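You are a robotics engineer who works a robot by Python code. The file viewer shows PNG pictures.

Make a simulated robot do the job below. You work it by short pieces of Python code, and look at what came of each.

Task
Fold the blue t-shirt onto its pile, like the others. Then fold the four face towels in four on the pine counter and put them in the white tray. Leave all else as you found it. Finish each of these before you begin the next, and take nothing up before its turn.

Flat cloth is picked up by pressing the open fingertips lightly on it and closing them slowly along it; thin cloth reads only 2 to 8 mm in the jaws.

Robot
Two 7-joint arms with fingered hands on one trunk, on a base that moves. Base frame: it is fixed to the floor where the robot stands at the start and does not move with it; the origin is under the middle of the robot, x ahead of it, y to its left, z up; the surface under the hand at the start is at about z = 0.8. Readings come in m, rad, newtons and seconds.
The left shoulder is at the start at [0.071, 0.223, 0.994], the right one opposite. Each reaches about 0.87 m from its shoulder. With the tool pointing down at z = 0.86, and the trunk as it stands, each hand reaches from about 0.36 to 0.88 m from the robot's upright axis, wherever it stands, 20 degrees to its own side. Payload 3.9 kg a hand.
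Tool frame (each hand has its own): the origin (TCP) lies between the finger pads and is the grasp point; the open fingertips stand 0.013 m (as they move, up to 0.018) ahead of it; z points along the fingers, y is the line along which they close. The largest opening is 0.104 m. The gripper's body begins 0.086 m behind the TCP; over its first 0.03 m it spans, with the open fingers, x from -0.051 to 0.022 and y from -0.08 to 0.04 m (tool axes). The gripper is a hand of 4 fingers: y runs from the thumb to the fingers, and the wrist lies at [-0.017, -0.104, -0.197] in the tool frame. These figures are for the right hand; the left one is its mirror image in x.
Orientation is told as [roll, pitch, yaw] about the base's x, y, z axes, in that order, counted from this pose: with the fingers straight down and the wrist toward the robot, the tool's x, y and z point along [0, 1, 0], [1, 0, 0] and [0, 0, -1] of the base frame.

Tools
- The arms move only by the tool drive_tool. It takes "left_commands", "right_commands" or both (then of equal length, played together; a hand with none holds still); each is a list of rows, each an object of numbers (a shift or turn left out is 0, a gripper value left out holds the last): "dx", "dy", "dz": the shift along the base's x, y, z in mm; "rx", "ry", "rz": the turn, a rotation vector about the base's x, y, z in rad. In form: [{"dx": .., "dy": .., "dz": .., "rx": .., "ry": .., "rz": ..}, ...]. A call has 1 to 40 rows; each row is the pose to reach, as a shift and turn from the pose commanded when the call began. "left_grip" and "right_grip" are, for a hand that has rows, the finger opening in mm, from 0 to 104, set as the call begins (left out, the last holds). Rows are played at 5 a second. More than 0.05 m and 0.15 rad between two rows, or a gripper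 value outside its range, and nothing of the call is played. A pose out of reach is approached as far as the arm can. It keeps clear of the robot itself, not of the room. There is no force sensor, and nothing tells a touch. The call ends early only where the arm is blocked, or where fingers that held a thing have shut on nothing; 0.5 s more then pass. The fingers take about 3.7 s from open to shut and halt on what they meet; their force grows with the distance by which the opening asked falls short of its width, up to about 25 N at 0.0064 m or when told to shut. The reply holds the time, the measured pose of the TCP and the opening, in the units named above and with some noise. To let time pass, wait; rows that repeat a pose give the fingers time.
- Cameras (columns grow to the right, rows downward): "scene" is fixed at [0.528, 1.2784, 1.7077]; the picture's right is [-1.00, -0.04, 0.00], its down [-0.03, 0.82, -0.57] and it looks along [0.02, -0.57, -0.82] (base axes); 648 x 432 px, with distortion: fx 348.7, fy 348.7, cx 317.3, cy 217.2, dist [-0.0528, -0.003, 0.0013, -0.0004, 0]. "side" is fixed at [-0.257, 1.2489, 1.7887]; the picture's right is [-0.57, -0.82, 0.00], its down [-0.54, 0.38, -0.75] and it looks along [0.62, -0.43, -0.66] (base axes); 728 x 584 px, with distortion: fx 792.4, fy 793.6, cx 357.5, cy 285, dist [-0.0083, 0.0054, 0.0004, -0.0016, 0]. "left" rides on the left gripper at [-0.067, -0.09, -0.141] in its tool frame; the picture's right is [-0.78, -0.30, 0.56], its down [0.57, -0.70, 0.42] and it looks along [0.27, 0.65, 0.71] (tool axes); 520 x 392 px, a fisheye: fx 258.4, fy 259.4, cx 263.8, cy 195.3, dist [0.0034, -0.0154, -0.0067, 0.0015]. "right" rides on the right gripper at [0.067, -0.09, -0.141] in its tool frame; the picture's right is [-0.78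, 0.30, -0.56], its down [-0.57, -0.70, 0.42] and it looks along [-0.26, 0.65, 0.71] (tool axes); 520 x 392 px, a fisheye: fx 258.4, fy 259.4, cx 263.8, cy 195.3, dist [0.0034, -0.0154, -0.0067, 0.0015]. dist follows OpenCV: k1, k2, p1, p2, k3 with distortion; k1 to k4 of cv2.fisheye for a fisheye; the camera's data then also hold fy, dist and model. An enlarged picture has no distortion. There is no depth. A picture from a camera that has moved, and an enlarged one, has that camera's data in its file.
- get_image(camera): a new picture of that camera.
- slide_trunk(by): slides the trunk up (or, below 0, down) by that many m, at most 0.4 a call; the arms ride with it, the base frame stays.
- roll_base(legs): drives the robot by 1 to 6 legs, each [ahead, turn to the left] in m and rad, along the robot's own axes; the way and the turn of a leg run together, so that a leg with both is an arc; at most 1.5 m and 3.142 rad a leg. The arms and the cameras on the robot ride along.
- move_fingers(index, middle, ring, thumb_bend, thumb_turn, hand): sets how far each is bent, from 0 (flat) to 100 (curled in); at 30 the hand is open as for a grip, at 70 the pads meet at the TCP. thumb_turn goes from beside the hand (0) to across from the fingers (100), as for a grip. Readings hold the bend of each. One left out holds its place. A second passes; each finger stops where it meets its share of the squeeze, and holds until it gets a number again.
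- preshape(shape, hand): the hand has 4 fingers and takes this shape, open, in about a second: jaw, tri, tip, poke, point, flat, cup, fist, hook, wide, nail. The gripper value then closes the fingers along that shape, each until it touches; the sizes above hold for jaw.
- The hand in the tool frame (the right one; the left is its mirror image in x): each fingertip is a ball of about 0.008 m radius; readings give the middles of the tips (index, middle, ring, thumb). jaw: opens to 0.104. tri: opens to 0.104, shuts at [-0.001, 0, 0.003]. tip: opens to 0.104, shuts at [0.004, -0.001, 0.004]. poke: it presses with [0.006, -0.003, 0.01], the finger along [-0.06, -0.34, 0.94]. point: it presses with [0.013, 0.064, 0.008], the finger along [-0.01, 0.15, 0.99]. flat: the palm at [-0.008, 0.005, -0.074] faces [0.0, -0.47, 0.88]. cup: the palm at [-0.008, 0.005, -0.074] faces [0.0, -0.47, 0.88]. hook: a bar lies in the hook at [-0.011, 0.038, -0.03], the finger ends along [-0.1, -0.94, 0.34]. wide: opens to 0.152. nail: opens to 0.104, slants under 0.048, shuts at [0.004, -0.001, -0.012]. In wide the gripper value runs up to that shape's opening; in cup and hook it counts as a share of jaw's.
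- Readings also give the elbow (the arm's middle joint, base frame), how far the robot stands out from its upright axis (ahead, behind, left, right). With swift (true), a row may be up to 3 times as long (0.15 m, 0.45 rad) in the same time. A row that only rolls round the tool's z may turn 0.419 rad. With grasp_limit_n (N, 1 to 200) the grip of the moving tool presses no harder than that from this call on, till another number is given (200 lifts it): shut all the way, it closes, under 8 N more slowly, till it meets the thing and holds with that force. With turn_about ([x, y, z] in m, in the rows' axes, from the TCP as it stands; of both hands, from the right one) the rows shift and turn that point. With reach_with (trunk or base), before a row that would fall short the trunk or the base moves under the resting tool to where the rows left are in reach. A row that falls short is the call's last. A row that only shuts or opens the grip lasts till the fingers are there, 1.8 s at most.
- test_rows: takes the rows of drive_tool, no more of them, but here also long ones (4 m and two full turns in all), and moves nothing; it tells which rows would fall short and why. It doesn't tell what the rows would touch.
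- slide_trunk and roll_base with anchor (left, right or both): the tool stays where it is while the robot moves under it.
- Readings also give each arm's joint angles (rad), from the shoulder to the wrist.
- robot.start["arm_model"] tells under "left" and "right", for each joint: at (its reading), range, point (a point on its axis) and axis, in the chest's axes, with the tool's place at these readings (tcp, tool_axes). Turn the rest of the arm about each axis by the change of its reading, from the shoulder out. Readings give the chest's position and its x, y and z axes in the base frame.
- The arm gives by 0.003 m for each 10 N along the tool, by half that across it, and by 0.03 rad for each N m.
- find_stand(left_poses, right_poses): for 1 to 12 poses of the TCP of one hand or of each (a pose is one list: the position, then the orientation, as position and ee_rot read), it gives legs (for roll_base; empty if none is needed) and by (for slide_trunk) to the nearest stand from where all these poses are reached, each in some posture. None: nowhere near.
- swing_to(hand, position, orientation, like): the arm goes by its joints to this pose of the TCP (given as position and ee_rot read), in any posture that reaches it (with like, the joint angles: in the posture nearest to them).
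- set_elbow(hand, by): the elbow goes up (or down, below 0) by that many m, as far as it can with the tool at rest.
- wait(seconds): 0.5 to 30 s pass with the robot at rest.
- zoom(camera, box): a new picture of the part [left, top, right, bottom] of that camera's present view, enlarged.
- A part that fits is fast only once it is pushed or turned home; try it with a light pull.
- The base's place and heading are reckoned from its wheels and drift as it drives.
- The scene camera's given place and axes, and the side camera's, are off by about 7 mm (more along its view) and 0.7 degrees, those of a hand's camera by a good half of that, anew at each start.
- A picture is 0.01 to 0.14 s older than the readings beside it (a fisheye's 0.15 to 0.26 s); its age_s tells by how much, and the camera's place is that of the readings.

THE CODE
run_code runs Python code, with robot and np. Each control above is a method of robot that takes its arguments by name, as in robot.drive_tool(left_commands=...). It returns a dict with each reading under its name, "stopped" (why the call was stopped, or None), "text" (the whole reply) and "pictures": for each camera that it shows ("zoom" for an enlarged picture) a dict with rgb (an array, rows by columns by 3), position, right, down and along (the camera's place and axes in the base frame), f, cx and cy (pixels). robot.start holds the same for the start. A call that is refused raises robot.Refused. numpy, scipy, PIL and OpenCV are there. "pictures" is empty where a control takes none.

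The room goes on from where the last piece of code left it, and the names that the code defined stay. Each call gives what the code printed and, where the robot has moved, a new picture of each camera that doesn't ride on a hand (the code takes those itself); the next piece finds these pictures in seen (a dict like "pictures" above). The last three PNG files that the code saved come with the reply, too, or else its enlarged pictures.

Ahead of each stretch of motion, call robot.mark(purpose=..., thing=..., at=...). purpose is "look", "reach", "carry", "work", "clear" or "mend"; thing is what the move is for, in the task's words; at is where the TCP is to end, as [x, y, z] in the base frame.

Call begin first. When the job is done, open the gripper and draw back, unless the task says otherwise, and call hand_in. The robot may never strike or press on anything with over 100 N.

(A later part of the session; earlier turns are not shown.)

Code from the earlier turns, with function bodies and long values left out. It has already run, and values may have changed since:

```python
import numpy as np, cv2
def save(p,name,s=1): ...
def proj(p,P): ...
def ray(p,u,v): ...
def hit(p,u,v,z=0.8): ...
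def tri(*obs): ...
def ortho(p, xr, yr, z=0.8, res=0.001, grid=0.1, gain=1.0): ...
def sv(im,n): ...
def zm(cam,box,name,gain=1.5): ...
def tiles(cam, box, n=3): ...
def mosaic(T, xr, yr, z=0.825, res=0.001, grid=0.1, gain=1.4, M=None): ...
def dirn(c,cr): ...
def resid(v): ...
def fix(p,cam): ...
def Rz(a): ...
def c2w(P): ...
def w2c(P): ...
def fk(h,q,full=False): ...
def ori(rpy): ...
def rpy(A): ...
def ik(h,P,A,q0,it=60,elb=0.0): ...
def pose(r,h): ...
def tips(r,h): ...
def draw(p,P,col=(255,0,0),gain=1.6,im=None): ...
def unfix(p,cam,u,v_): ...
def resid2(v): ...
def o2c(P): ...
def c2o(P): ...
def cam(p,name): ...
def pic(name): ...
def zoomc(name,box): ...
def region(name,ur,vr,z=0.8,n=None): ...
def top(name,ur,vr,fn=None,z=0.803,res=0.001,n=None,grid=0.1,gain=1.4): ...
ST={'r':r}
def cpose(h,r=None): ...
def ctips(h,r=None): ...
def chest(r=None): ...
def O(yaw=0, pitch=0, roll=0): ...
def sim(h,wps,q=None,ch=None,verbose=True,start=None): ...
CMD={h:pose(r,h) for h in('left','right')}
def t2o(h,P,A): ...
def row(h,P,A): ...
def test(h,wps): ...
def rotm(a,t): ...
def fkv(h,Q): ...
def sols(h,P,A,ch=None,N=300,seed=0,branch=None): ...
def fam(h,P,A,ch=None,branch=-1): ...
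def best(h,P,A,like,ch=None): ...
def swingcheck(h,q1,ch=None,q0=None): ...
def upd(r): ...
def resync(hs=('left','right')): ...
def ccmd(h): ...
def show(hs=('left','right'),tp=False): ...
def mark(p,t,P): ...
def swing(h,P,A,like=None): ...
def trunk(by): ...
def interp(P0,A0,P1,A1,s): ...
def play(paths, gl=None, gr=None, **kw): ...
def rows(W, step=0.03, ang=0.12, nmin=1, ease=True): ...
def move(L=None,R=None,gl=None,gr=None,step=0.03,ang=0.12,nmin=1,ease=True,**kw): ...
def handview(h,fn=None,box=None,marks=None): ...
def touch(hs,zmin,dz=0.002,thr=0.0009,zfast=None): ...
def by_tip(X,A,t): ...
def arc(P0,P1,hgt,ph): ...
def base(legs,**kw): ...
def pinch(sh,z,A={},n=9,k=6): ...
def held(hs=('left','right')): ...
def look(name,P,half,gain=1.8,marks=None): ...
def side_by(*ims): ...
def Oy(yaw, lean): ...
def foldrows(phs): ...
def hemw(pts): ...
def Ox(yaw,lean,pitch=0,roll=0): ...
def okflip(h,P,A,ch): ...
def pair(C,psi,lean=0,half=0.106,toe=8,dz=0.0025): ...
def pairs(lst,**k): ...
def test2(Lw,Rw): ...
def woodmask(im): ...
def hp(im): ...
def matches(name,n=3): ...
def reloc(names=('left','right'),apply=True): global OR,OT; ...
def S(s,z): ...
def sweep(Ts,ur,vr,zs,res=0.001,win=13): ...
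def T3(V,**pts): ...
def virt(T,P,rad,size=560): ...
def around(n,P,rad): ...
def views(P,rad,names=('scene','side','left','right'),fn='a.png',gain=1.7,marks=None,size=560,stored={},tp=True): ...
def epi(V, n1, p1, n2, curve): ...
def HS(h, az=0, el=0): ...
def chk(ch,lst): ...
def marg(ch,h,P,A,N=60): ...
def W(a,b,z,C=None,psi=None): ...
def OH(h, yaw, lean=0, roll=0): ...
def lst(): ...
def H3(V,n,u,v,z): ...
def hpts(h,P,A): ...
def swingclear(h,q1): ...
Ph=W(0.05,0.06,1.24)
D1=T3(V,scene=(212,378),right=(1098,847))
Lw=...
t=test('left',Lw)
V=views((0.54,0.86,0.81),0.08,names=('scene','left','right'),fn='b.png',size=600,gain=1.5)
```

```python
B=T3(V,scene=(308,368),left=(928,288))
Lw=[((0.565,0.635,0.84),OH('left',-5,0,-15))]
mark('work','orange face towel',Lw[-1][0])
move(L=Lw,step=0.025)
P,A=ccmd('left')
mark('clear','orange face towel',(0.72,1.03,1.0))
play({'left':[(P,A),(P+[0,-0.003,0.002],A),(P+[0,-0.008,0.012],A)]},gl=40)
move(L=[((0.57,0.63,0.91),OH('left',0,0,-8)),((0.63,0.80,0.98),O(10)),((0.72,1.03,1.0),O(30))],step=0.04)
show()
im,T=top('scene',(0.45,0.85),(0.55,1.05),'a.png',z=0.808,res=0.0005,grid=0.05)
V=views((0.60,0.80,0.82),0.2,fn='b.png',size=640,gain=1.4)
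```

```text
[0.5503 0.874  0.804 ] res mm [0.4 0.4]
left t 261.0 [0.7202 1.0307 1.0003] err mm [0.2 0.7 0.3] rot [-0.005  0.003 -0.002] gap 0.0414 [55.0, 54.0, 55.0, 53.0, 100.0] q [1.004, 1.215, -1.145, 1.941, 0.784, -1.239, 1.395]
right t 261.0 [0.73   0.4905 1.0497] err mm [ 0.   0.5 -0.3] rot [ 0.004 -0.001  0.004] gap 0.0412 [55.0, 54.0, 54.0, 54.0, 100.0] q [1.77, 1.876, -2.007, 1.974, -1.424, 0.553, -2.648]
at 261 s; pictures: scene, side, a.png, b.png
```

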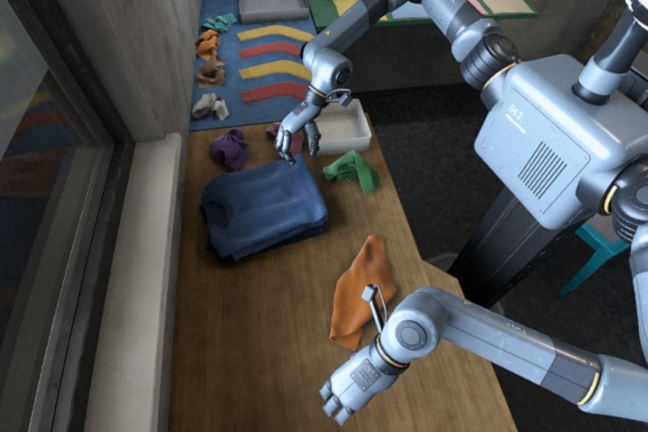

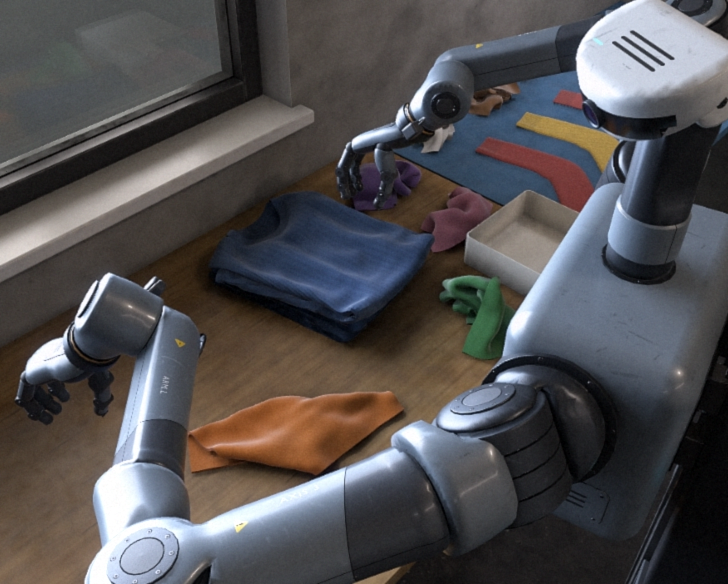

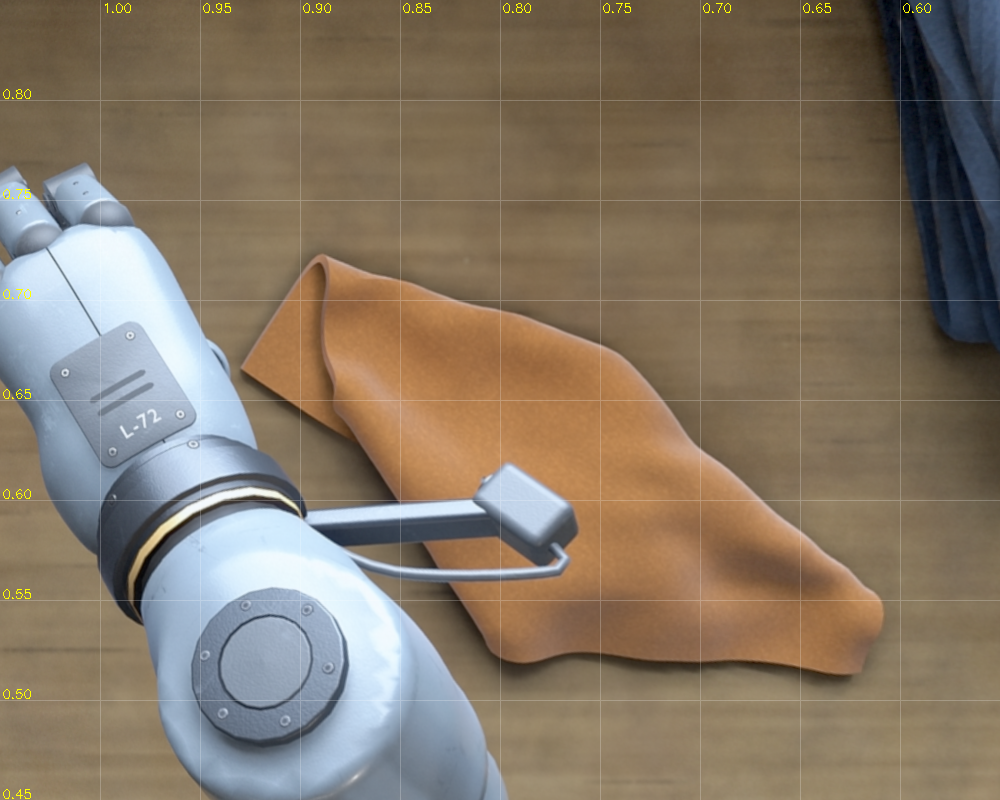

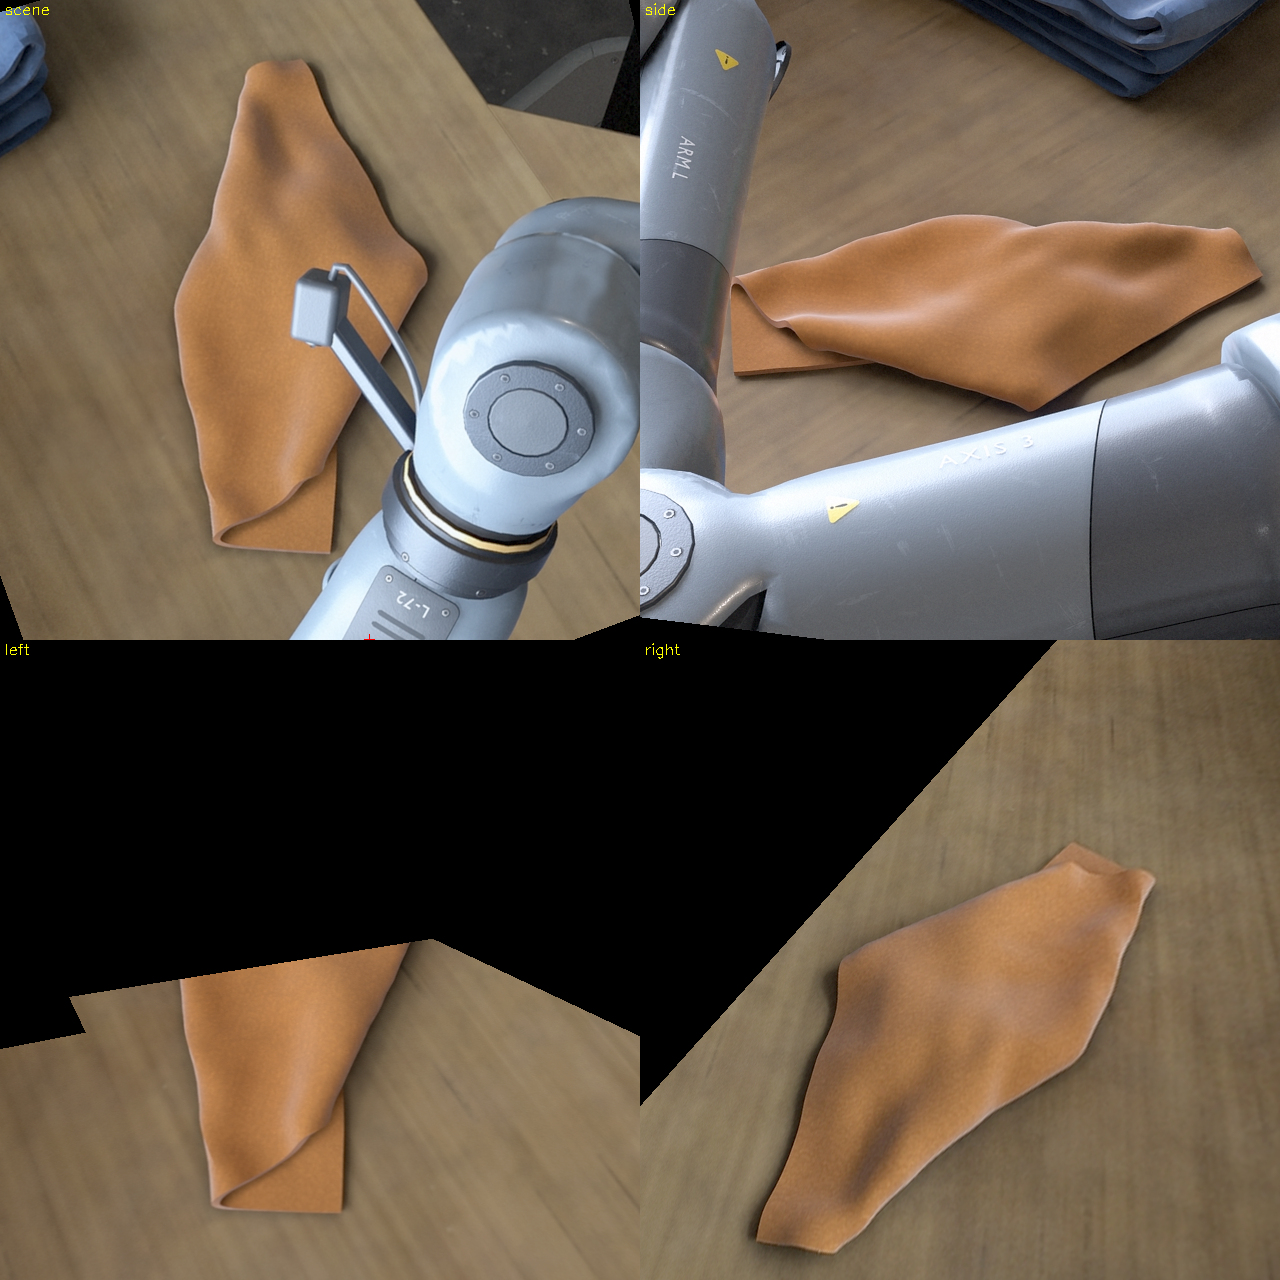

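```python
V=views((0.535,0.79,0.81),0.06,names=('scene','side','right'),fn='a.png',size=600,gain=1.5)
V2=views((0.53,0.63,0.81),0.06,names=('scene','side','right'),fn='b.png',size=600,gain=1.5)
```

```text
at 261 s; pictures: a.png, b.png
```

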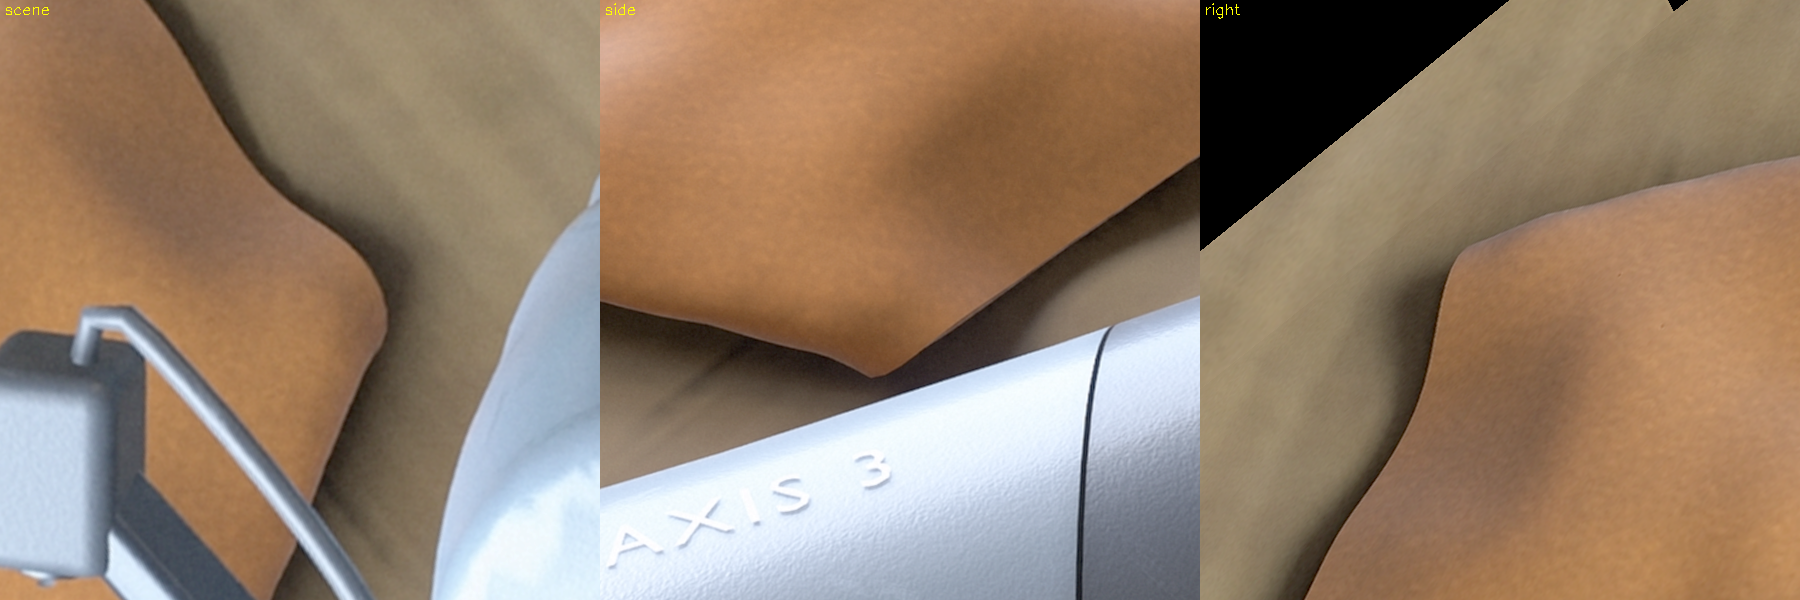

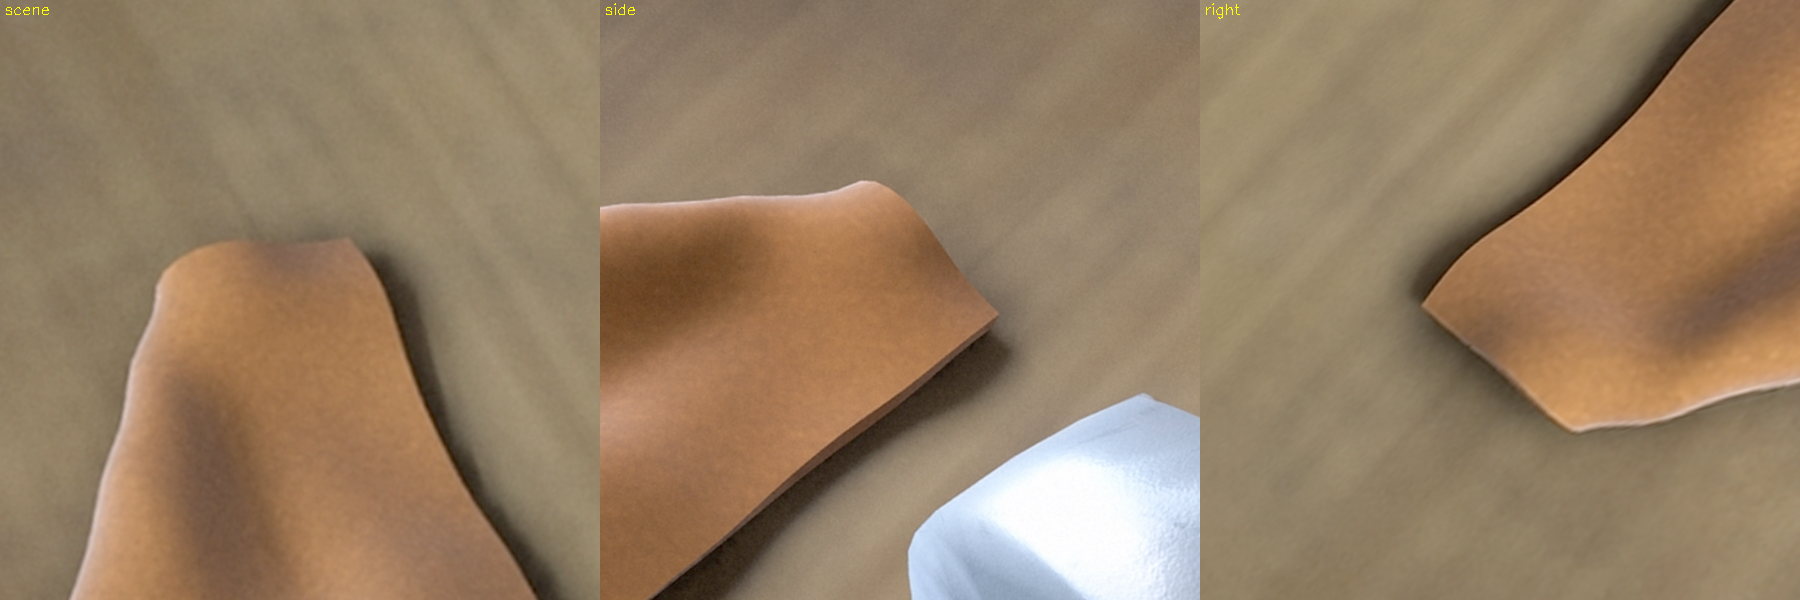

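```python
Cc=T3(V2,scene=(350,238),side=(997,315),right=(1424,305))
AR=OH('right',12,0,10);AL=OH('left',-18,0,10)
for Pw in [(0.535,0.635,0.93),(0.56,0.62,0.96)]:
    Q,E,mg=sols('right',Pw,AR,branch=-1);m=Q[:,5]<-0.1;Q=Q[m];E=E[m]
    i=np.argmin(np.abs(Q-[1.0,1.3,-1.6,2.2,0.5,-0.8,1.6]).sum(1));qw=Q[i];print(Pw,np.round(qw,2),np.round(E[i],2),mg[i],np.round(swingclear('right',qw),3));swingcheck('right',qw)
fam('right',(0.535,0.65,0.815),AR);fam('left',(0.54,0.76,0.815),AL)
```

```text
[0.5152 0.6197 0.8067] res mm [1.7 1.4 2.9]
(0.535, 0.635, 0.93) [-0.56 -0.1  -0.66  2.51 -0.38 -1.4   0.27] [0.14 0.48 0.98] 0.0 [0.133 0.436 0.924]
   tcp [0.73 0.49 1.05] z [-0.   0.3 -1. ] wrist [0.64 0.4  1.24] elb [0.38 0.2  1.34]
   tcp [0.68 0.63 1.02] z [-0.2  0.6 -0.8] wrist [0.62 0.48 1.17] elb [0.44 0.23 1.32]
   tcp [0.6  0.75 1.02] z [-0.3  0.9 -0.3] wrist [0.57 0.56 1.12] elb [0.49 0.26 1.26]
   tcp [0.54 0.83 1.06] z [-0.1  1.   0.3] wrist [0.5  0.61 1.08] elb [0.5  0.28 1.18]
   tcp [0.54 0.86 1.1 ] z [0.4 0.8 0.5] wrist [0.45 0.65 1.09] elb [0.48 0.31 1.09]
   tcp [0.57 0.83 1.11] z [0.9 0.4 0.3] wrist [0.42 0.67 1.11] elb [0.41 0.34 1.01]
   tcp [0.6  0.77 1.07] z [ 0.9  0.  -0.3] wrist [0.42 0.66 1.14] elb [0.32 0.38 0.96]
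   tcp [0.59 0.7  1.  ] z [ 0.5 -0.  -0.8] wrist [0.44 0.62 1.14] elb [0.22 0.43 0.96]
   tcp [0.53 0.64 0.93] z [-0.   0.2 -1. ] wrist [0.44 0.56 1.12] elb [0.14 0.48 0.98]
(0.56, 0.62, 0.96) [-0.47 -0.35 -0.55  2.51 -0.41 -1.53  0.03] [0.16 0.55 0.99] 0.0 [0.121 0.436 0.954]
   tcp [0.73 0.49 1.05] z [-0.   0.3 -1. ] wrist [0.64 0.4  1.24] elb [0.38 0.2  1.34]
   tcp [0.67 0.65 1.02] z [-0.2  0.6 -0.8] wrist [0.62 0.5  1.18] elb [0.45 0.24 1.32]
   tcp [0.59 0.78 1.04] z [-0.4  0.9 -0.3] wrist [0.57 0.58 1.12] elb [0.5  0.27 1.26]
   tcp [0.52 0.86 1.1 ] z [-0.2  0.9  0.3] wrist [0.5  0.64 1.1 ] elb [0.52 0.31 1.17]
   tcp [0.53 0.88 1.17] z [0.3 0.7 0.7] wrist [0.44 0.68 1.12] elb [0.49 0.34 1.07]
   tcp [0.58 0.84 1.19] z [0.8 0.3 0.4] wrist [0.42 0.69 1.16] elb [0.42 0.38 1.  ]
   tcp [0.63 0.77 1.14] z [ 1.  -0.  -0.2] wrist [0.43 0.67 1.18] elb [0.33 0.43 0.96]
   tcp [0.62 0.69 1.05] z [ 0.6 -0.1 -0.8] wrist [0.46 0.62 1.18] elb [0.23 0.49 0.95]
   tcp [0.56 0.62 0.96] z [-0.   0.2 -1. ] wrist [0.47 0.55 1.15] elb [0.16 0.55 0.99]
right (0.535, 0.65, 0.815) 97
     [ 1.31  1.   -2.34  2.3  -0.18 -1.1   2.5 ] [0.55 0.33 1.23] margin 0.21
     [ 1.03  1.11 -2.08  2.31 -0.19 -1.11  2.27] [0.51 0.29 1.19] margin 0.21
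     [ 0.21  1.04 -1.28  2.3  -0.21 -1.12  1.67] [0.38 0.24 1.08] margin 0.22
     [-0.32  0.58 -0.8   2.26 -0.27 -1.09  1.03] [0.23 0.31 1.  ] margin 0.25
     [-0.67 -0.11 -0.58  2.22 -0.35 -1.01  0.27] [0.11 0.48 1.  ] margin 0.29
left (0.54, 0.76, 0.815) 106
     [ 1.34  0.9  -2.19  2.11 -0.14 -0.66  2.1 ] [0.4  1.1  1.23] margin 0.37
     [ 1.27  0.93 -2.13  2.12 -0.11 -0.67  2.01] [0.39 1.11 1.21] margin 0.40
     [ 0.84  0.99 -1.7   2.15  0.06 -0.76  1.52] [0.32 1.13 1.14] margin 0.36
     [-0.07  0.47 -0.81  2.14  0.16 -1.08  0.45] [0.15 1.   0.97] margin 0.37
     [-0.31  0.02 -0.61  2.1   0.05 -1.2  -0.02] [0.11 0.87 0.96] margin 0.41
at 261 s; pictures: none, as the robot has not moved
```

```python
AR=Oy(0,-8);AL=Oy(-17,8)
for Pw,A_ in [((0.60,0.62,0.90),O(0)),((0.57,0.63,0.88),O(0)),((0.64,0.58,0.93),O(0))]:
    Q,E,mg=sols('right',Pw,A_,branch=-1);m=(Q[:,5]<-0.1)&(Q[:,2]<-1.0);Q=Q[m];E=E[m];mg=mg[m]
    if not len(Q):print(Pw,'none');continue
    i=np.argmin(np.abs(Q-[1.0,1.3,-1.7,2.2,0.5,-0.8,1.6]).sum(1));qw=Q[i];print(Pw,np.round(qw,2),np.round(E[i],2),mg[i],np.round(swingclear('right',qw),3));swingcheck('right',qw)
ch=chest()
for nm,h,P,A in [('pinR','right',(0.535,0.645,0.817),AR),('r1','right',(0.60,0.63,0.92),O(-15)),('hangR','right',(0.69,0.61,1.07),O(-25)),('midR','right',(0.61,0.66,0.95),Oy(-25,-10)),('endR','right',(0.52,0.72,0.83),Oy(-25,-20)),('hangL','left',(0.85,0.86,1.07),O(-33)),('endL','left',(0.68,0.97,0.83),Oy(-33,-20))]:print(nm,'%.2f'%marg(ch,h,P,A,N=150))
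```

```text
(0.6, 0.62, 0.9) [ 1.    1.22 -1.7   2.46  0.26 -1.41  1.99] [0.5  0.27 1.21] 0.051542485028406304 [0.255 0.436 0.9  ]
   tcp [0.73 0.49 1.05] z [-0.   0.3 -1. ] wrist [0.64 0.4  1.24] elb [0.38 0.2  1.34]
   tcp [0.73 0.58 1.08] z [-0.   0.8 -0.6] wrist [0.63 0.44 1.22] elb [0.4  0.21 1.34]
   tcp [0.74 0.64 1.12] z [ 0.2  1.  -0.1] wrist [0.62 0.47 1.2 ] elb [0.42 0.22 1.33]
   tcp [0.75 0.66 1.13] z [0.6 0.8 0.2] wrist [0.6  0.5  1.18] elb [0.44 0.23 1.32]
   tcp [0.76 0.65 1.1 ] z [0.9 0.4 0.2] wrist [0.59 0.53 1.16] elb [0.46 0.24 1.31]
   tcp [0.75 0.63 1.05] z [ 1.  -0.  -0.2] wrist [0.57 0.55 1.15] elb [0.48 0.25 1.29]
   tcp [0.71 0.63 0.99] z [ 0.7 -0.2 -0.7] wrist [0.55 0.57 1.13] elb [0.49 0.25 1.26]
   tcp [0.66 0.62 0.94] z [ 0.3 -0.2 -0.9] wrist [0.52 0.59 1.11] elb [0.5  0.26 1.24]
   tcp [0.6  0.62 0.9 ] z [-0. -0. -1.] wrist [0.5 0.6 1.1] elb [0.5  0.27 1.21]
(0.57, 0.63, 0.88) [ 0.97  1.14 -1.77  2.46  0.17 -1.48  2.06] [0.51 0.28 1.19] 0.05389102999140105 [0.25  0.436 0.88 ]
   tcp [0.73 0.49 1.05] z [-0.   0.3 -1. ] wrist [0.64 0.4  1.24] elb [0.38 0.2  1.34]
   tcp [0.72 0.59 1.07] z [-0.   0.8 -0.6] wrist [0.63 0.44 1.21] elb [0.4  0.21 1.34]
   tcp [0.73 0.64 1.1 ] z [ 0.2  1.  -0.1] wrist [0.62 0.47 1.19] elb [0.43 0.22 1.33]
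   tcp [0.75 0.66 1.11] z [0.6 0.8 0.2] wrist [0.6  0.5  1.17] elb [0.45 0.23 1.32]
   tcp [0.75 0.66 1.08] z [0.9 0.4 0.2] wrist [0.58 0.53 1.15] elb [0.47 0.24 1.3 ]
   tcp [0.73 0.64 1.03] z [ 1.  -0.  -0.2] wrist [0.55 0.56 1.12] elb [0.49 0.25 1.28]
   tcp [0.69 0.64 0.97] z [ 0.7 -0.2 -0.7] wrist [0.53 0.58 1.1 ] elb [0.5  0.26 1.25]
   tcp [0.63 0.63 0.91] z [ 0.3 -0.2 -0.9] wrist [0.5  0.6  1.09] elb [0.51 0.27 1.22]
   tcp [0.57 0.63 0.88] z [-0. -0. -1.] wrist [0.47 0.61 1.08] elb [0.51 0.28 1.19]
(0.64, 0.58, 0.93) [ 1.02  1.42 -1.61  2.48  0.37 -1.26  1.86] [0.47 0.24 1.24] 0.03523714230377628 [0.28  0.436 0.93 ]
   tcp [0.73 0.49 1.05] z [-0.   0.3 -1. ] wrist [0.64 0.4  1.24] elb [0.38 0.2  1.34]
   tcp [0.73 0.58 1.09] z [-0.   0.8 -0.6] wrist [0.63 0.43 1.23] elb [0.4  0.21 1.34]
   tcp [0.74 0.63 1.13] z [ 0.2  1.  -0.1] wrist [0.62 0.46 1.21] elb [0.41 0.21 1.34]
   tcp [0.76 0.64 1.15] z [0.6 0.8 0.2] wrist [0.61 0.48 1.2 ] elb [0.43 0.22 1.33]
   tcp [0.78 0.62 1.13] z [0.9 0.4 0.2] wrist [0.6  0.5  1.19] elb [0.44 0.22 1.32]
   tcp [0.77 0.6  1.08] z [ 1.  -0.1 -0.2] wrist [0.59 0.52 1.18] elb [0.45 0.23 1.3 ]
   tcp [0.74 0.59 1.03] z [ 0.7 -0.3 -0.6] wrist [0.57 0.54 1.16] elb [0.46 0.23 1.28]
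   tcp [0.69 0.58 0.97] z [ 0.3 -0.2 -0.9] wrist [0.56 0.55 1.14] elb [0.47 0.24 1.27]
   tcp [0.64 0.58 0.93] z [-0. -0. -1.] wrist [0.54 0.56 1.13] elb [0.47 0.24 1.24]
pinR 0.32
r1 0.14
hangR 0.15
midR 0.12
endR -1.00
hangL 1.14
endL 0.75
at 261 s; pictures: none, as the robot has not moved
```

```python
L_=[('pinR','right',(0.535,0.645,0.817),AR),('r1','right',(0.60,0.63,0.92),O(-10)),('hangR','right',(0.70,0.63,1.06),O(-15)),('midR','right',(0.62,0.68,0.95),Oy(-15,-5)),('endR','right',(0.54,0.73,0.83),Oy(-15,-10)),('pinL','left',(0.696,0.858,0.815),AL),('hangL','left',(0.85,0.88,1.06),O(-30)),('endL','left',(0.69,0.98,0.83),Oy(-30,-15)),('D','right',(0.80,0.75,0.815),O(15)),('upR','right',W(.05,-.13,1.1),OH('right',12,0,0)),('upL','left',W(.05,.13,1.1),OH('left',12,0,0)),('farR','right',W(.21,-.13,.92),Oy(12,10)),('endR','right',W(0.03,-.13,.82),Oy(12,-25))]
print(' '*6,' '.join('%5s'%x[0] for x in L_))
for z in (1.1,1.17,1.24,1.31,1.38):
    c2=(np.r_[ch[0][:2],z],ch[1]);print('%-6s'%z,' '.join('%5.2f'%marg(c2,*x[1:],N=150) for x in L_))
```

```text
pinR    r1 hangR  midR  endR  pinL hangL  endL     D   upR   upL  farR  endR
1.1    -1.00 -1.00  0.23  0.02  0.07  0.56  0.98  0.56  0.80  0.40  0.35  0.91  0.29
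1.17    0.08  0.00  0.19  0.07  0.19  0.68  1.07  0.76  0.91  0.34  0.25  0.97  0.48
1.24    0.32  0.16  0.20  0.16  0.22  0.85  1.13  0.89  1.04  0.32  0.23  1.01  0.72
1.31    0.56  0.33  0.26  0.43  0.52  1.00  1.14  1.04  0.91  0.35  0.26  0.91  0.97
1.38    0.84  0.54  0.37  0.54  0.55  0.97  1.06  1.19  0.72  0.44  0.33  0.75  0.90
at 261 s; pictures: none, as the robot has not moved
```

```python
def trunka(by,anchor='both'):
    r0_=ST['r'];r=upd(robot.slide_trunk(by=by,anchor=anchor));dz=r['chest position'][2]-r0_['chest position'][2]
    for h in CMD:
        if anchor not in('both',h):CMD[h]=(CMD[h][0]+[0,0,dz],CMD[h][1])
    resync();return r
mark('reach','orange face towel',(0.535,0.645,0.817))
trunka(0.12);show();print(chest()[0])
Pw=(0.54,0.642,0.875)
Q,E,mg=sols('right',Pw,AR,branch=-1);m=(Q[:,5]<-0.1)&(Q[:,2]<-1.0);Q=Q[m];E=E[m];mg=mg[m]
i=np.argmin(np.abs(Q-[0.9,1.1,-1.8,2.1,0.3,-0.9,1.8]).sum(1));qw=Q[i];print(np.round(qw,2),np.round(E[i],2),mg[i]);cl=swingclear('right',qw);print(cl);swingcheck('right',qw)
```

```text
left t 263.4 [0.7196 1.0296 0.9987] err mm [0. 0. 0.] rot [0. 0. 0.] gap 0.0414 [55.0, 54.0, 55.0, 53.0, 100.0] q [0.862, 1.075, -1.265, 1.77, 0.545, -1.072, 1.497]
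right t 263.4 [0.7295 0.4901 1.0493] err mm [0. 0. 0.] rot [0. 0. 0.] gap 0.0412 [55.0, 54.0, 54.0, 54.0, 100.0] q [1.644, 1.646, -2.187, 1.866, -1.646, 0.227, -2.417]
[0.1563 0.6613 1.3589]
[ 0.63  0.85 -1.82  2.06 -0.27 -1.49  2.16] [0.47 0.31 1.2 ] 0.4509475024326486
(np.float64(0.2717610117352185), np.float64(0.43551257772985125), np.float64(0.870815731680161))
   tcp [0.73 0.49 1.05] z [-0.   0.3 -1. ] wrist [0.64 0.4  1.23] elb [0.44 0.23 1.45]
   tcp [0.72 0.57 1.06] z [-0.1  0.7 -0.7] wrist [0.62 0.43 1.2 ] elb [0.46 0.24 1.43]
   tcp [0.72 0.63 1.07] z [ 0.2  1.  -0.2] wrist [0.6  0.46 1.17] elb [0.48 0.25 1.41]
   tcp [0.72 0.65 1.07] z [0.6 0.8 0.1] wrist [0.58 0.49 1.14] elb [0.5  0.26 1.38]
   tcp [0.72 0.64 1.04] z [0.9 0.4 0.1] wrist [0.55 0.52 1.12] elb [0.51 0.27 1.35]
   tcp [0.7  0.63 0.99] z [ 1.  -0.  -0.2] wrist [0.52 0.55 1.09] elb [0.51 0.28 1.31]
   tcp [0.65 0.63 0.94] z [ 0.8 -0.2 -0.6] wrist [0.48 0.58 1.08] elb [0.5  0.29 1.27]
   tcp [0.6  0.64 0.9 ] z [ 0.4 -0.2 -0.9] wrist [0.45 0.6  1.06] elb [0.49 0.3  1.23]
   tcp [0.54 0.64 0.87] z [ 0.1 -0.  -1. ] wrist [0.41 0.63 1.06] elb [0.47 0.31 1.2 ]
at 263 s; pictures: scene, side
```

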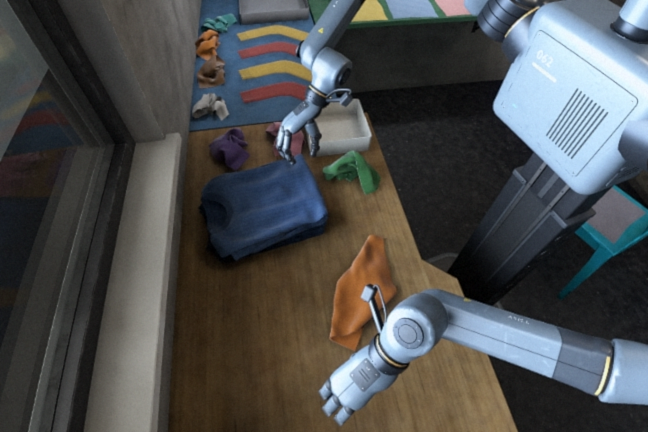

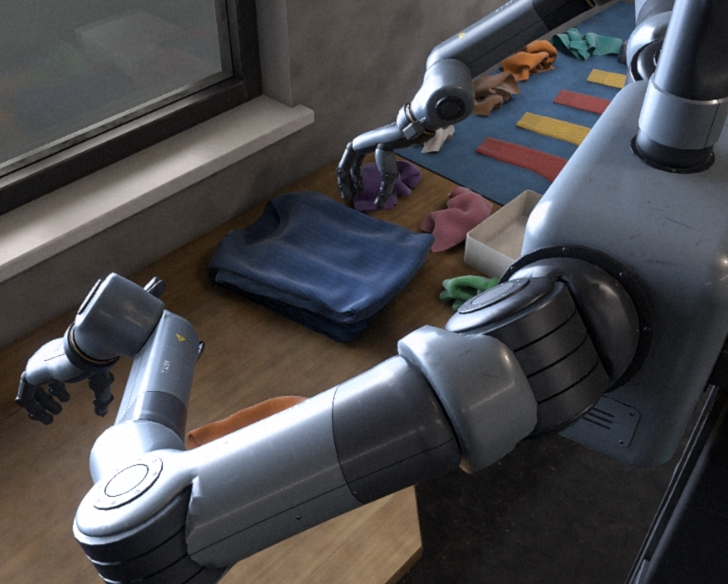

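```python
swing('right',Pw,AR,qw)
move(L=[((0.705,0.92,0.92),Oy(0,4)),((0.696,0.858,0.865),AL)],step=0.035)
show(tp=True)
V=views((0.535,0.645,0.82),0.07,names=('scene','right'),fn='a.png',size=600,gain=1.5,marks=ctips('right')-[0,0,0.056])
V2=views((0.696,0.858,0.82),0.07,names=('scene','side','left'),fn='b.png',size=600,gain=1.5,marks=ctips('left')-[0,0,0.05])
```

```text
left t 270.5 [0.6956 0.859  0.8669] err mm [-0.4  1.   1.9] rot [ 0.002 -0.01   0.003] gap 0.0414 [55.0, 54.0, 55.0, 53.0, 100.0] q [0.908, 0.735, -1.531, 1.527, 0.635, -0.661, 0.909]
    tips [[-0.0092, 0.0278, 0.0035], [0.0105, 0.028, 0.0036], [0.0319, 0.0279, 0.0], [-0.0002, -0.0296, 0.003]] z [0.8598 0.8597 0.8634 0.8678]
right t 270.5 [0.5402 0.6424 0.8754] err mm [0.2 0.4 0.4] rot [0.002 0.004 0.002] gap 0.0412 [55.0, 54.0, 54.0, 54.0, 100.0] q [0.557, 0.866, -1.749, 2.061, -0.307, -1.473, 2.105]
    tips [[0.0088, 0.0281, 0.0043], [-0.0108, 0.0278, 0.0042], [-0.0317, 0.0283, 0.0009], [-0.0006, -0.029, 0.0033]] z [0.875  0.875  0.8783 0.8682]
at 270 s; pictures: scene, side, a.png, b.png
```

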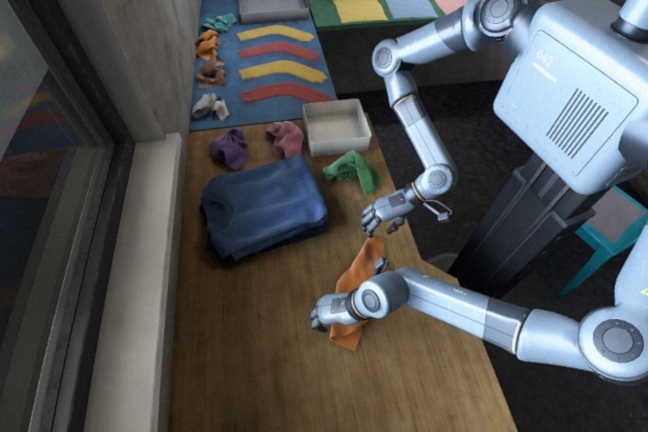

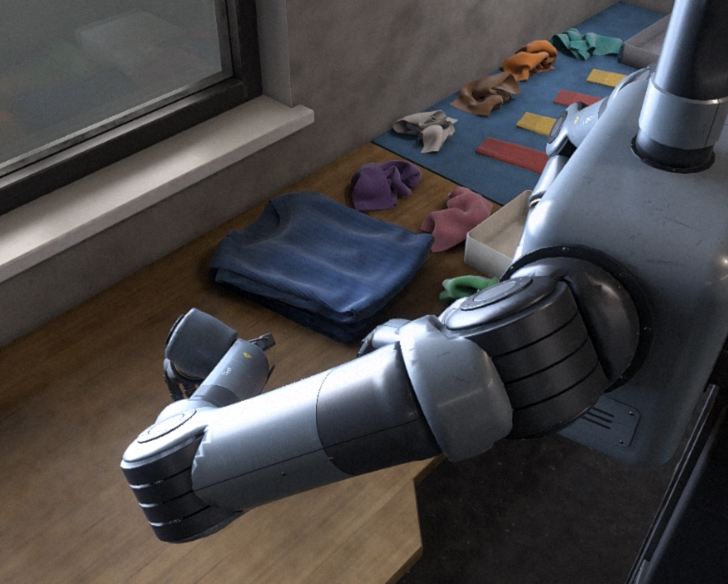

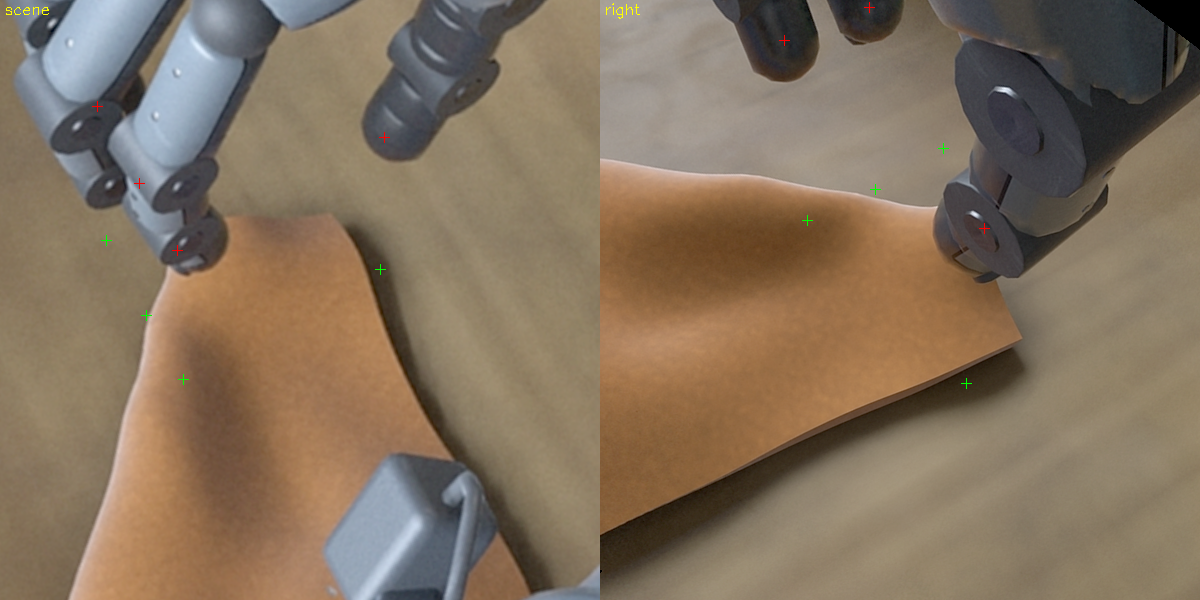

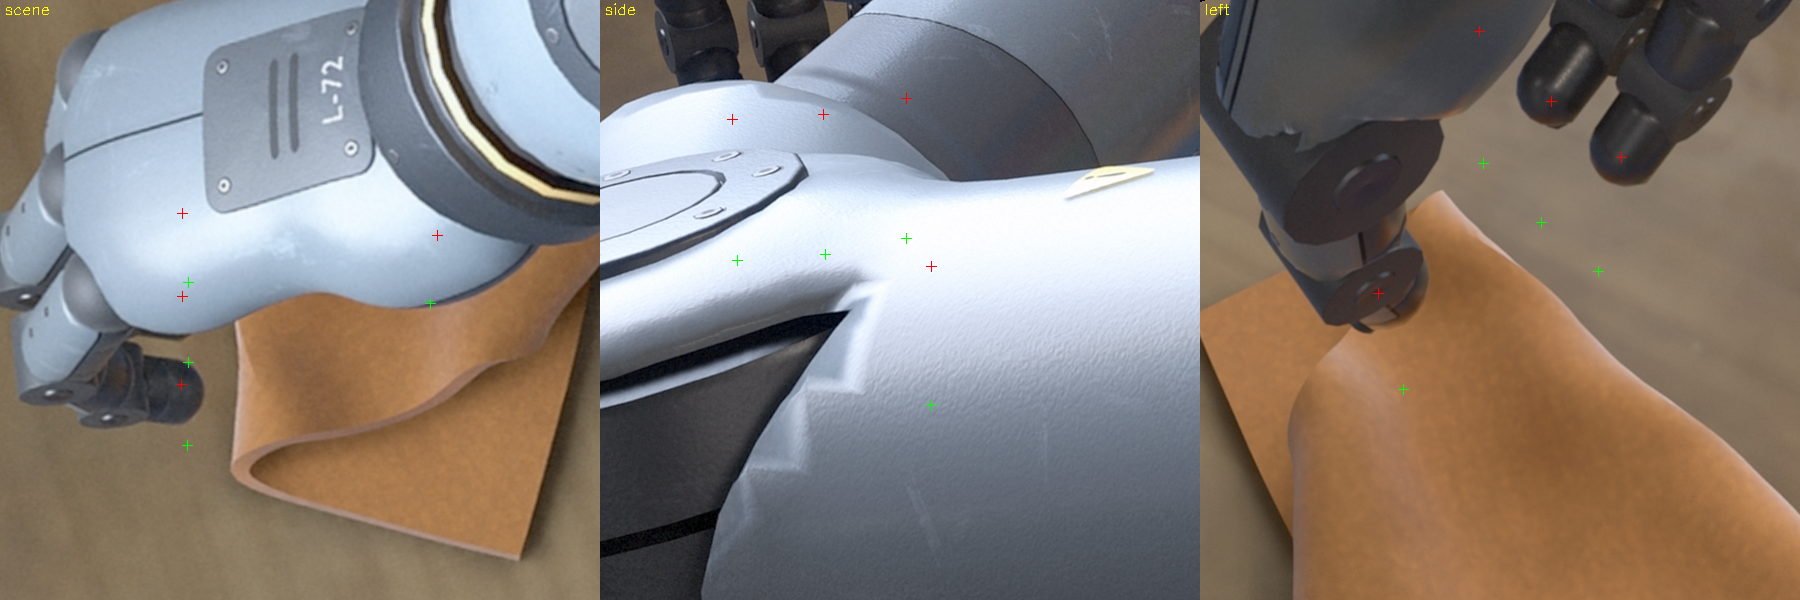

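```python
move(L=[((0.698,0.860,0.835),AL),((0.699,0.860,0.8145),AL)],R=[((0.530,0.643,0.84),AR),((0.527,0.643,0.8185),AR)],gl=28,gr=28,step=0.012)
show(tp=True)
z1,i1=handview('left');z2,i2=handview('right')
pinch({'left':-0.004,'right':0.004},{'left':0.8145,'right':0.8185},n=7,k=5)
z3,i3=handview('left');z4,i4=handview('right');sv(np.vstack([np.hstack([i1,i2]),np.hstack([i3,i4])]),'a.png')
```

```text
left t 272.3 [0.6988 0.861  0.8157] err mm [-0.2  1.   1.2] rot [ 0.002 -0.01   0.005] gap 0.0277 [60.0, 59.0, 59.0, 60.0, 100.0] q [0.864, 0.625, -1.569, 1.33, 0.604, -0.555, 0.906]
    tips [[-0.0088, 0.0211, 0.004], [0.011, 0.0215, 0.0042], [0.0309, 0.022, -0.0008], [-0.0004, -0.0222, 0.0031]] z [0.8089 0.8088 0.8138 0.8155]
right t 272.3 [0.527  0.6432 0.8183] err mm [ 0.   0.2 -0.2] rot [0.002 0.002 0.002] gap 0.0293 [59.0, 59.0, 59.0, 58.0, 100.0] q [0.506, 0.768, -1.792, 1.868, -0.367, -1.407, 2.185]
    tips [[0.0092, 0.0209, 0.0043], [-0.0101, 0.0225, 0.0041], [-0.031, 0.0217, 0.0009], [0.0004, -0.0235, 0.0025]] z [0.8169 0.8173 0.8203 0.8126]
left gap 0.0 thumb to index, middle mm [19.  20.5] [67.0, 70.0, 72.0, 70.0, 100.0] (empty 12.7, 15.0)
right gap 0.0 thumb to index, middle mm [10.2 11.3] [70.0, 72.0, 72.0, 70.0, 100.0] (empty 12.7, 15.0)
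at 276 s; pictures: scene, side, a.png
```

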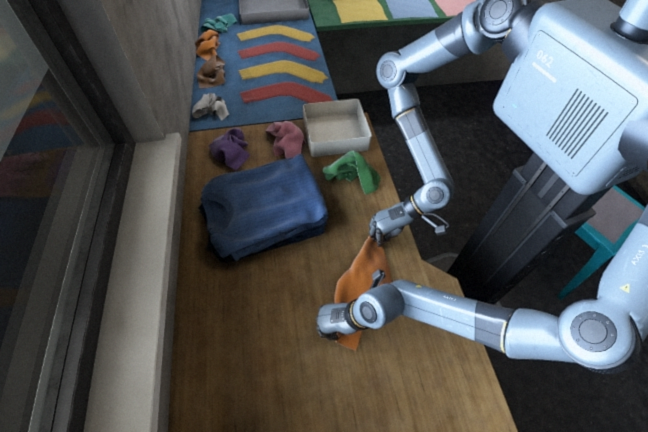

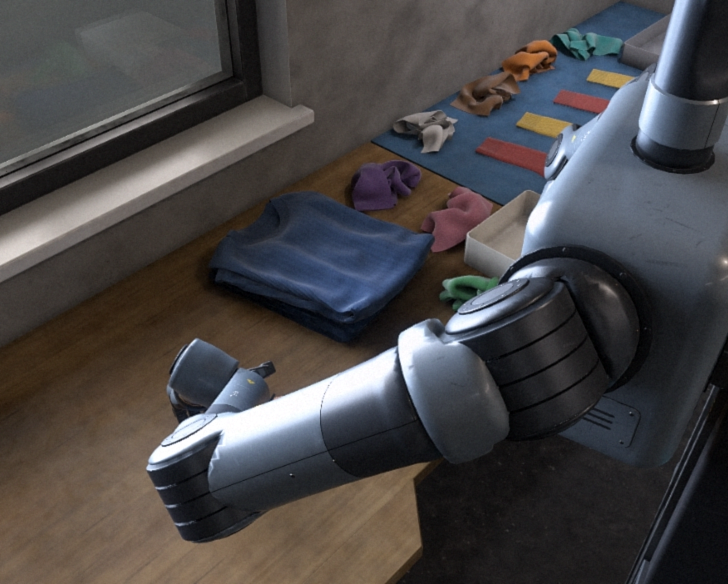

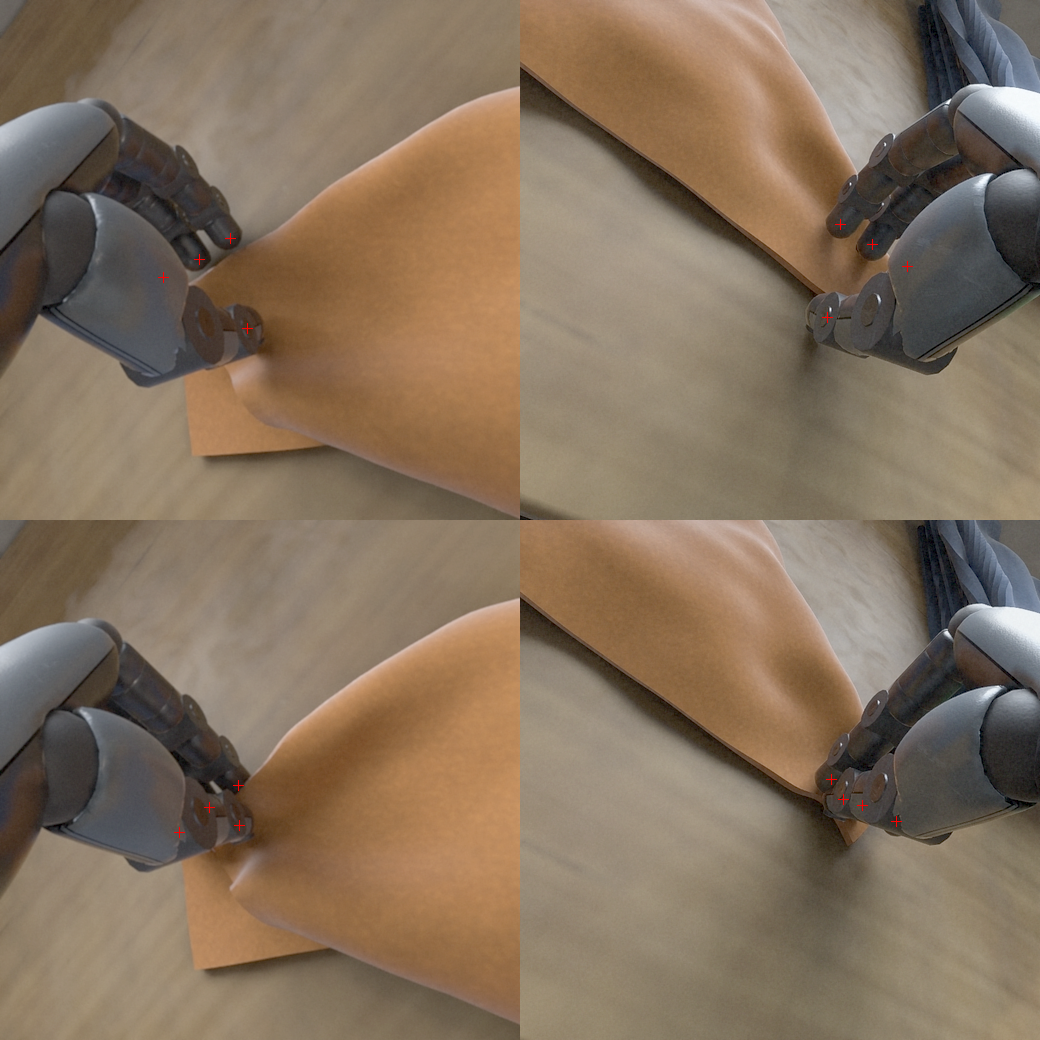

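```python
mark('work','orange face towel',(0.70,0.63,1.06))
move(L=[((0.70,0.86,0.84),AL)],R=[((0.53,0.643,0.845),AR)],step=0.012)
held();z3,i3=handview('left');z4,i4=handview('right');sv(np.hstack([i3,i4]),'a.png')
```

```text
left gap 0.0 thumb to index, middle mm [19.  20.5] [67.0, 70.0, 72.0, 70.0, 100.0] (empty 12.7, 15.0)
right gap 0.0 thumb to index, middle mm [12.1 14. ] [70.0, 71.0, 71.0, 70.0, 100.0] (empty 12.7, 15.0)
at 278 s; pictures: scene, side, a.png
```

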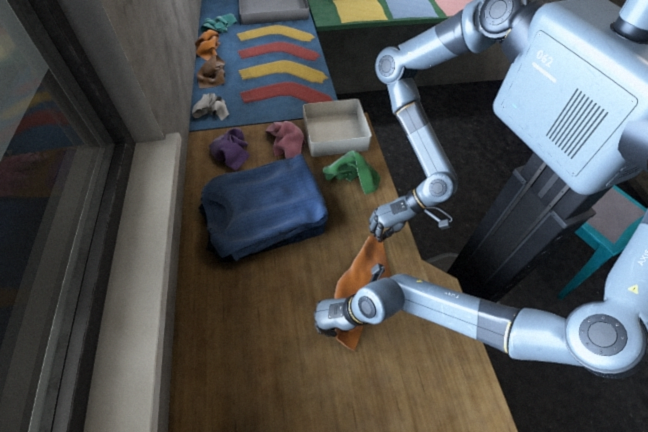

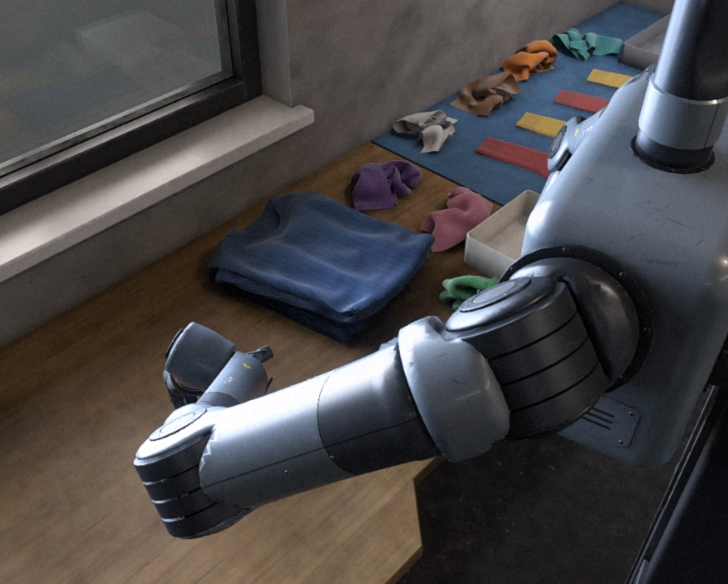

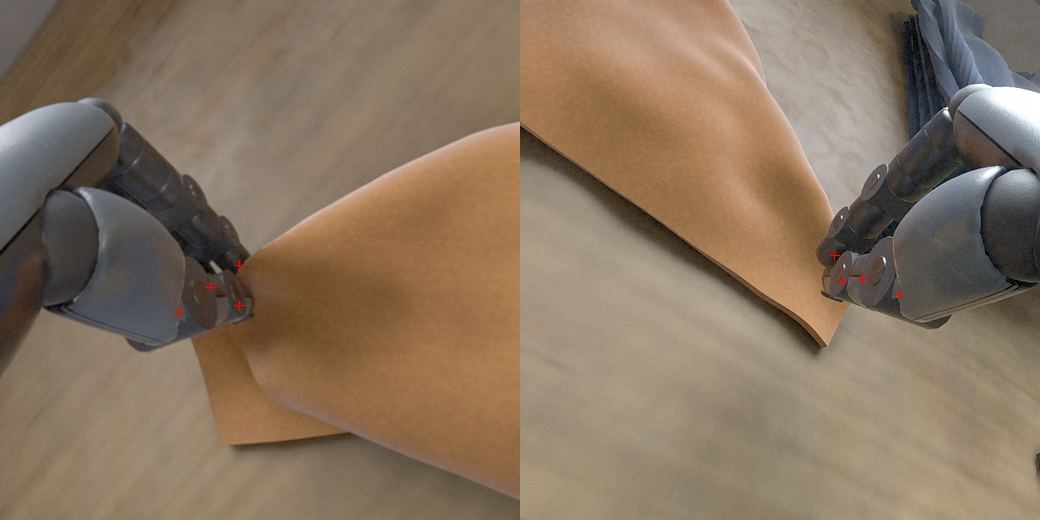

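```python
AR=Oy(-3,-5)
mark('mend','orange face towel',(0.54,0.735,0.815))
move(R=[((0.535,0.70,0.85),AR),((0.538,0.733,0.84),AR)],gr=40,step=0.02)
show(['right'],True)
V=views((0.535,0.735,0.815),0.07,names=('scene','right'),fn='a.png',size=600,gain=1.5,marks=ctips('right')-[0,0,0.027])
```

```text
right t 279.2 [0.5382 0.7337 0.8397] err mm [ 0.2  0.7 -0.3] rot [ 0.     0.    -0.002] gap 0.0393 [54.0, 55.0, 55.0, 55.0, 100.0] q [0.567, 0.515, -1.684, 1.773, -0.162, -1.529, 2.084]
    tips [[0.0088, 0.0277, 0.0034], [-0.0111, 0.0282, 0.0041], [-0.0319, 0.0281, -0.0005], [-0.0016, -0.0283, 0.0027]] z [0.8387 0.8381 0.8426 0.8346]
at 279 s; pictures: scene, side, a.png
```

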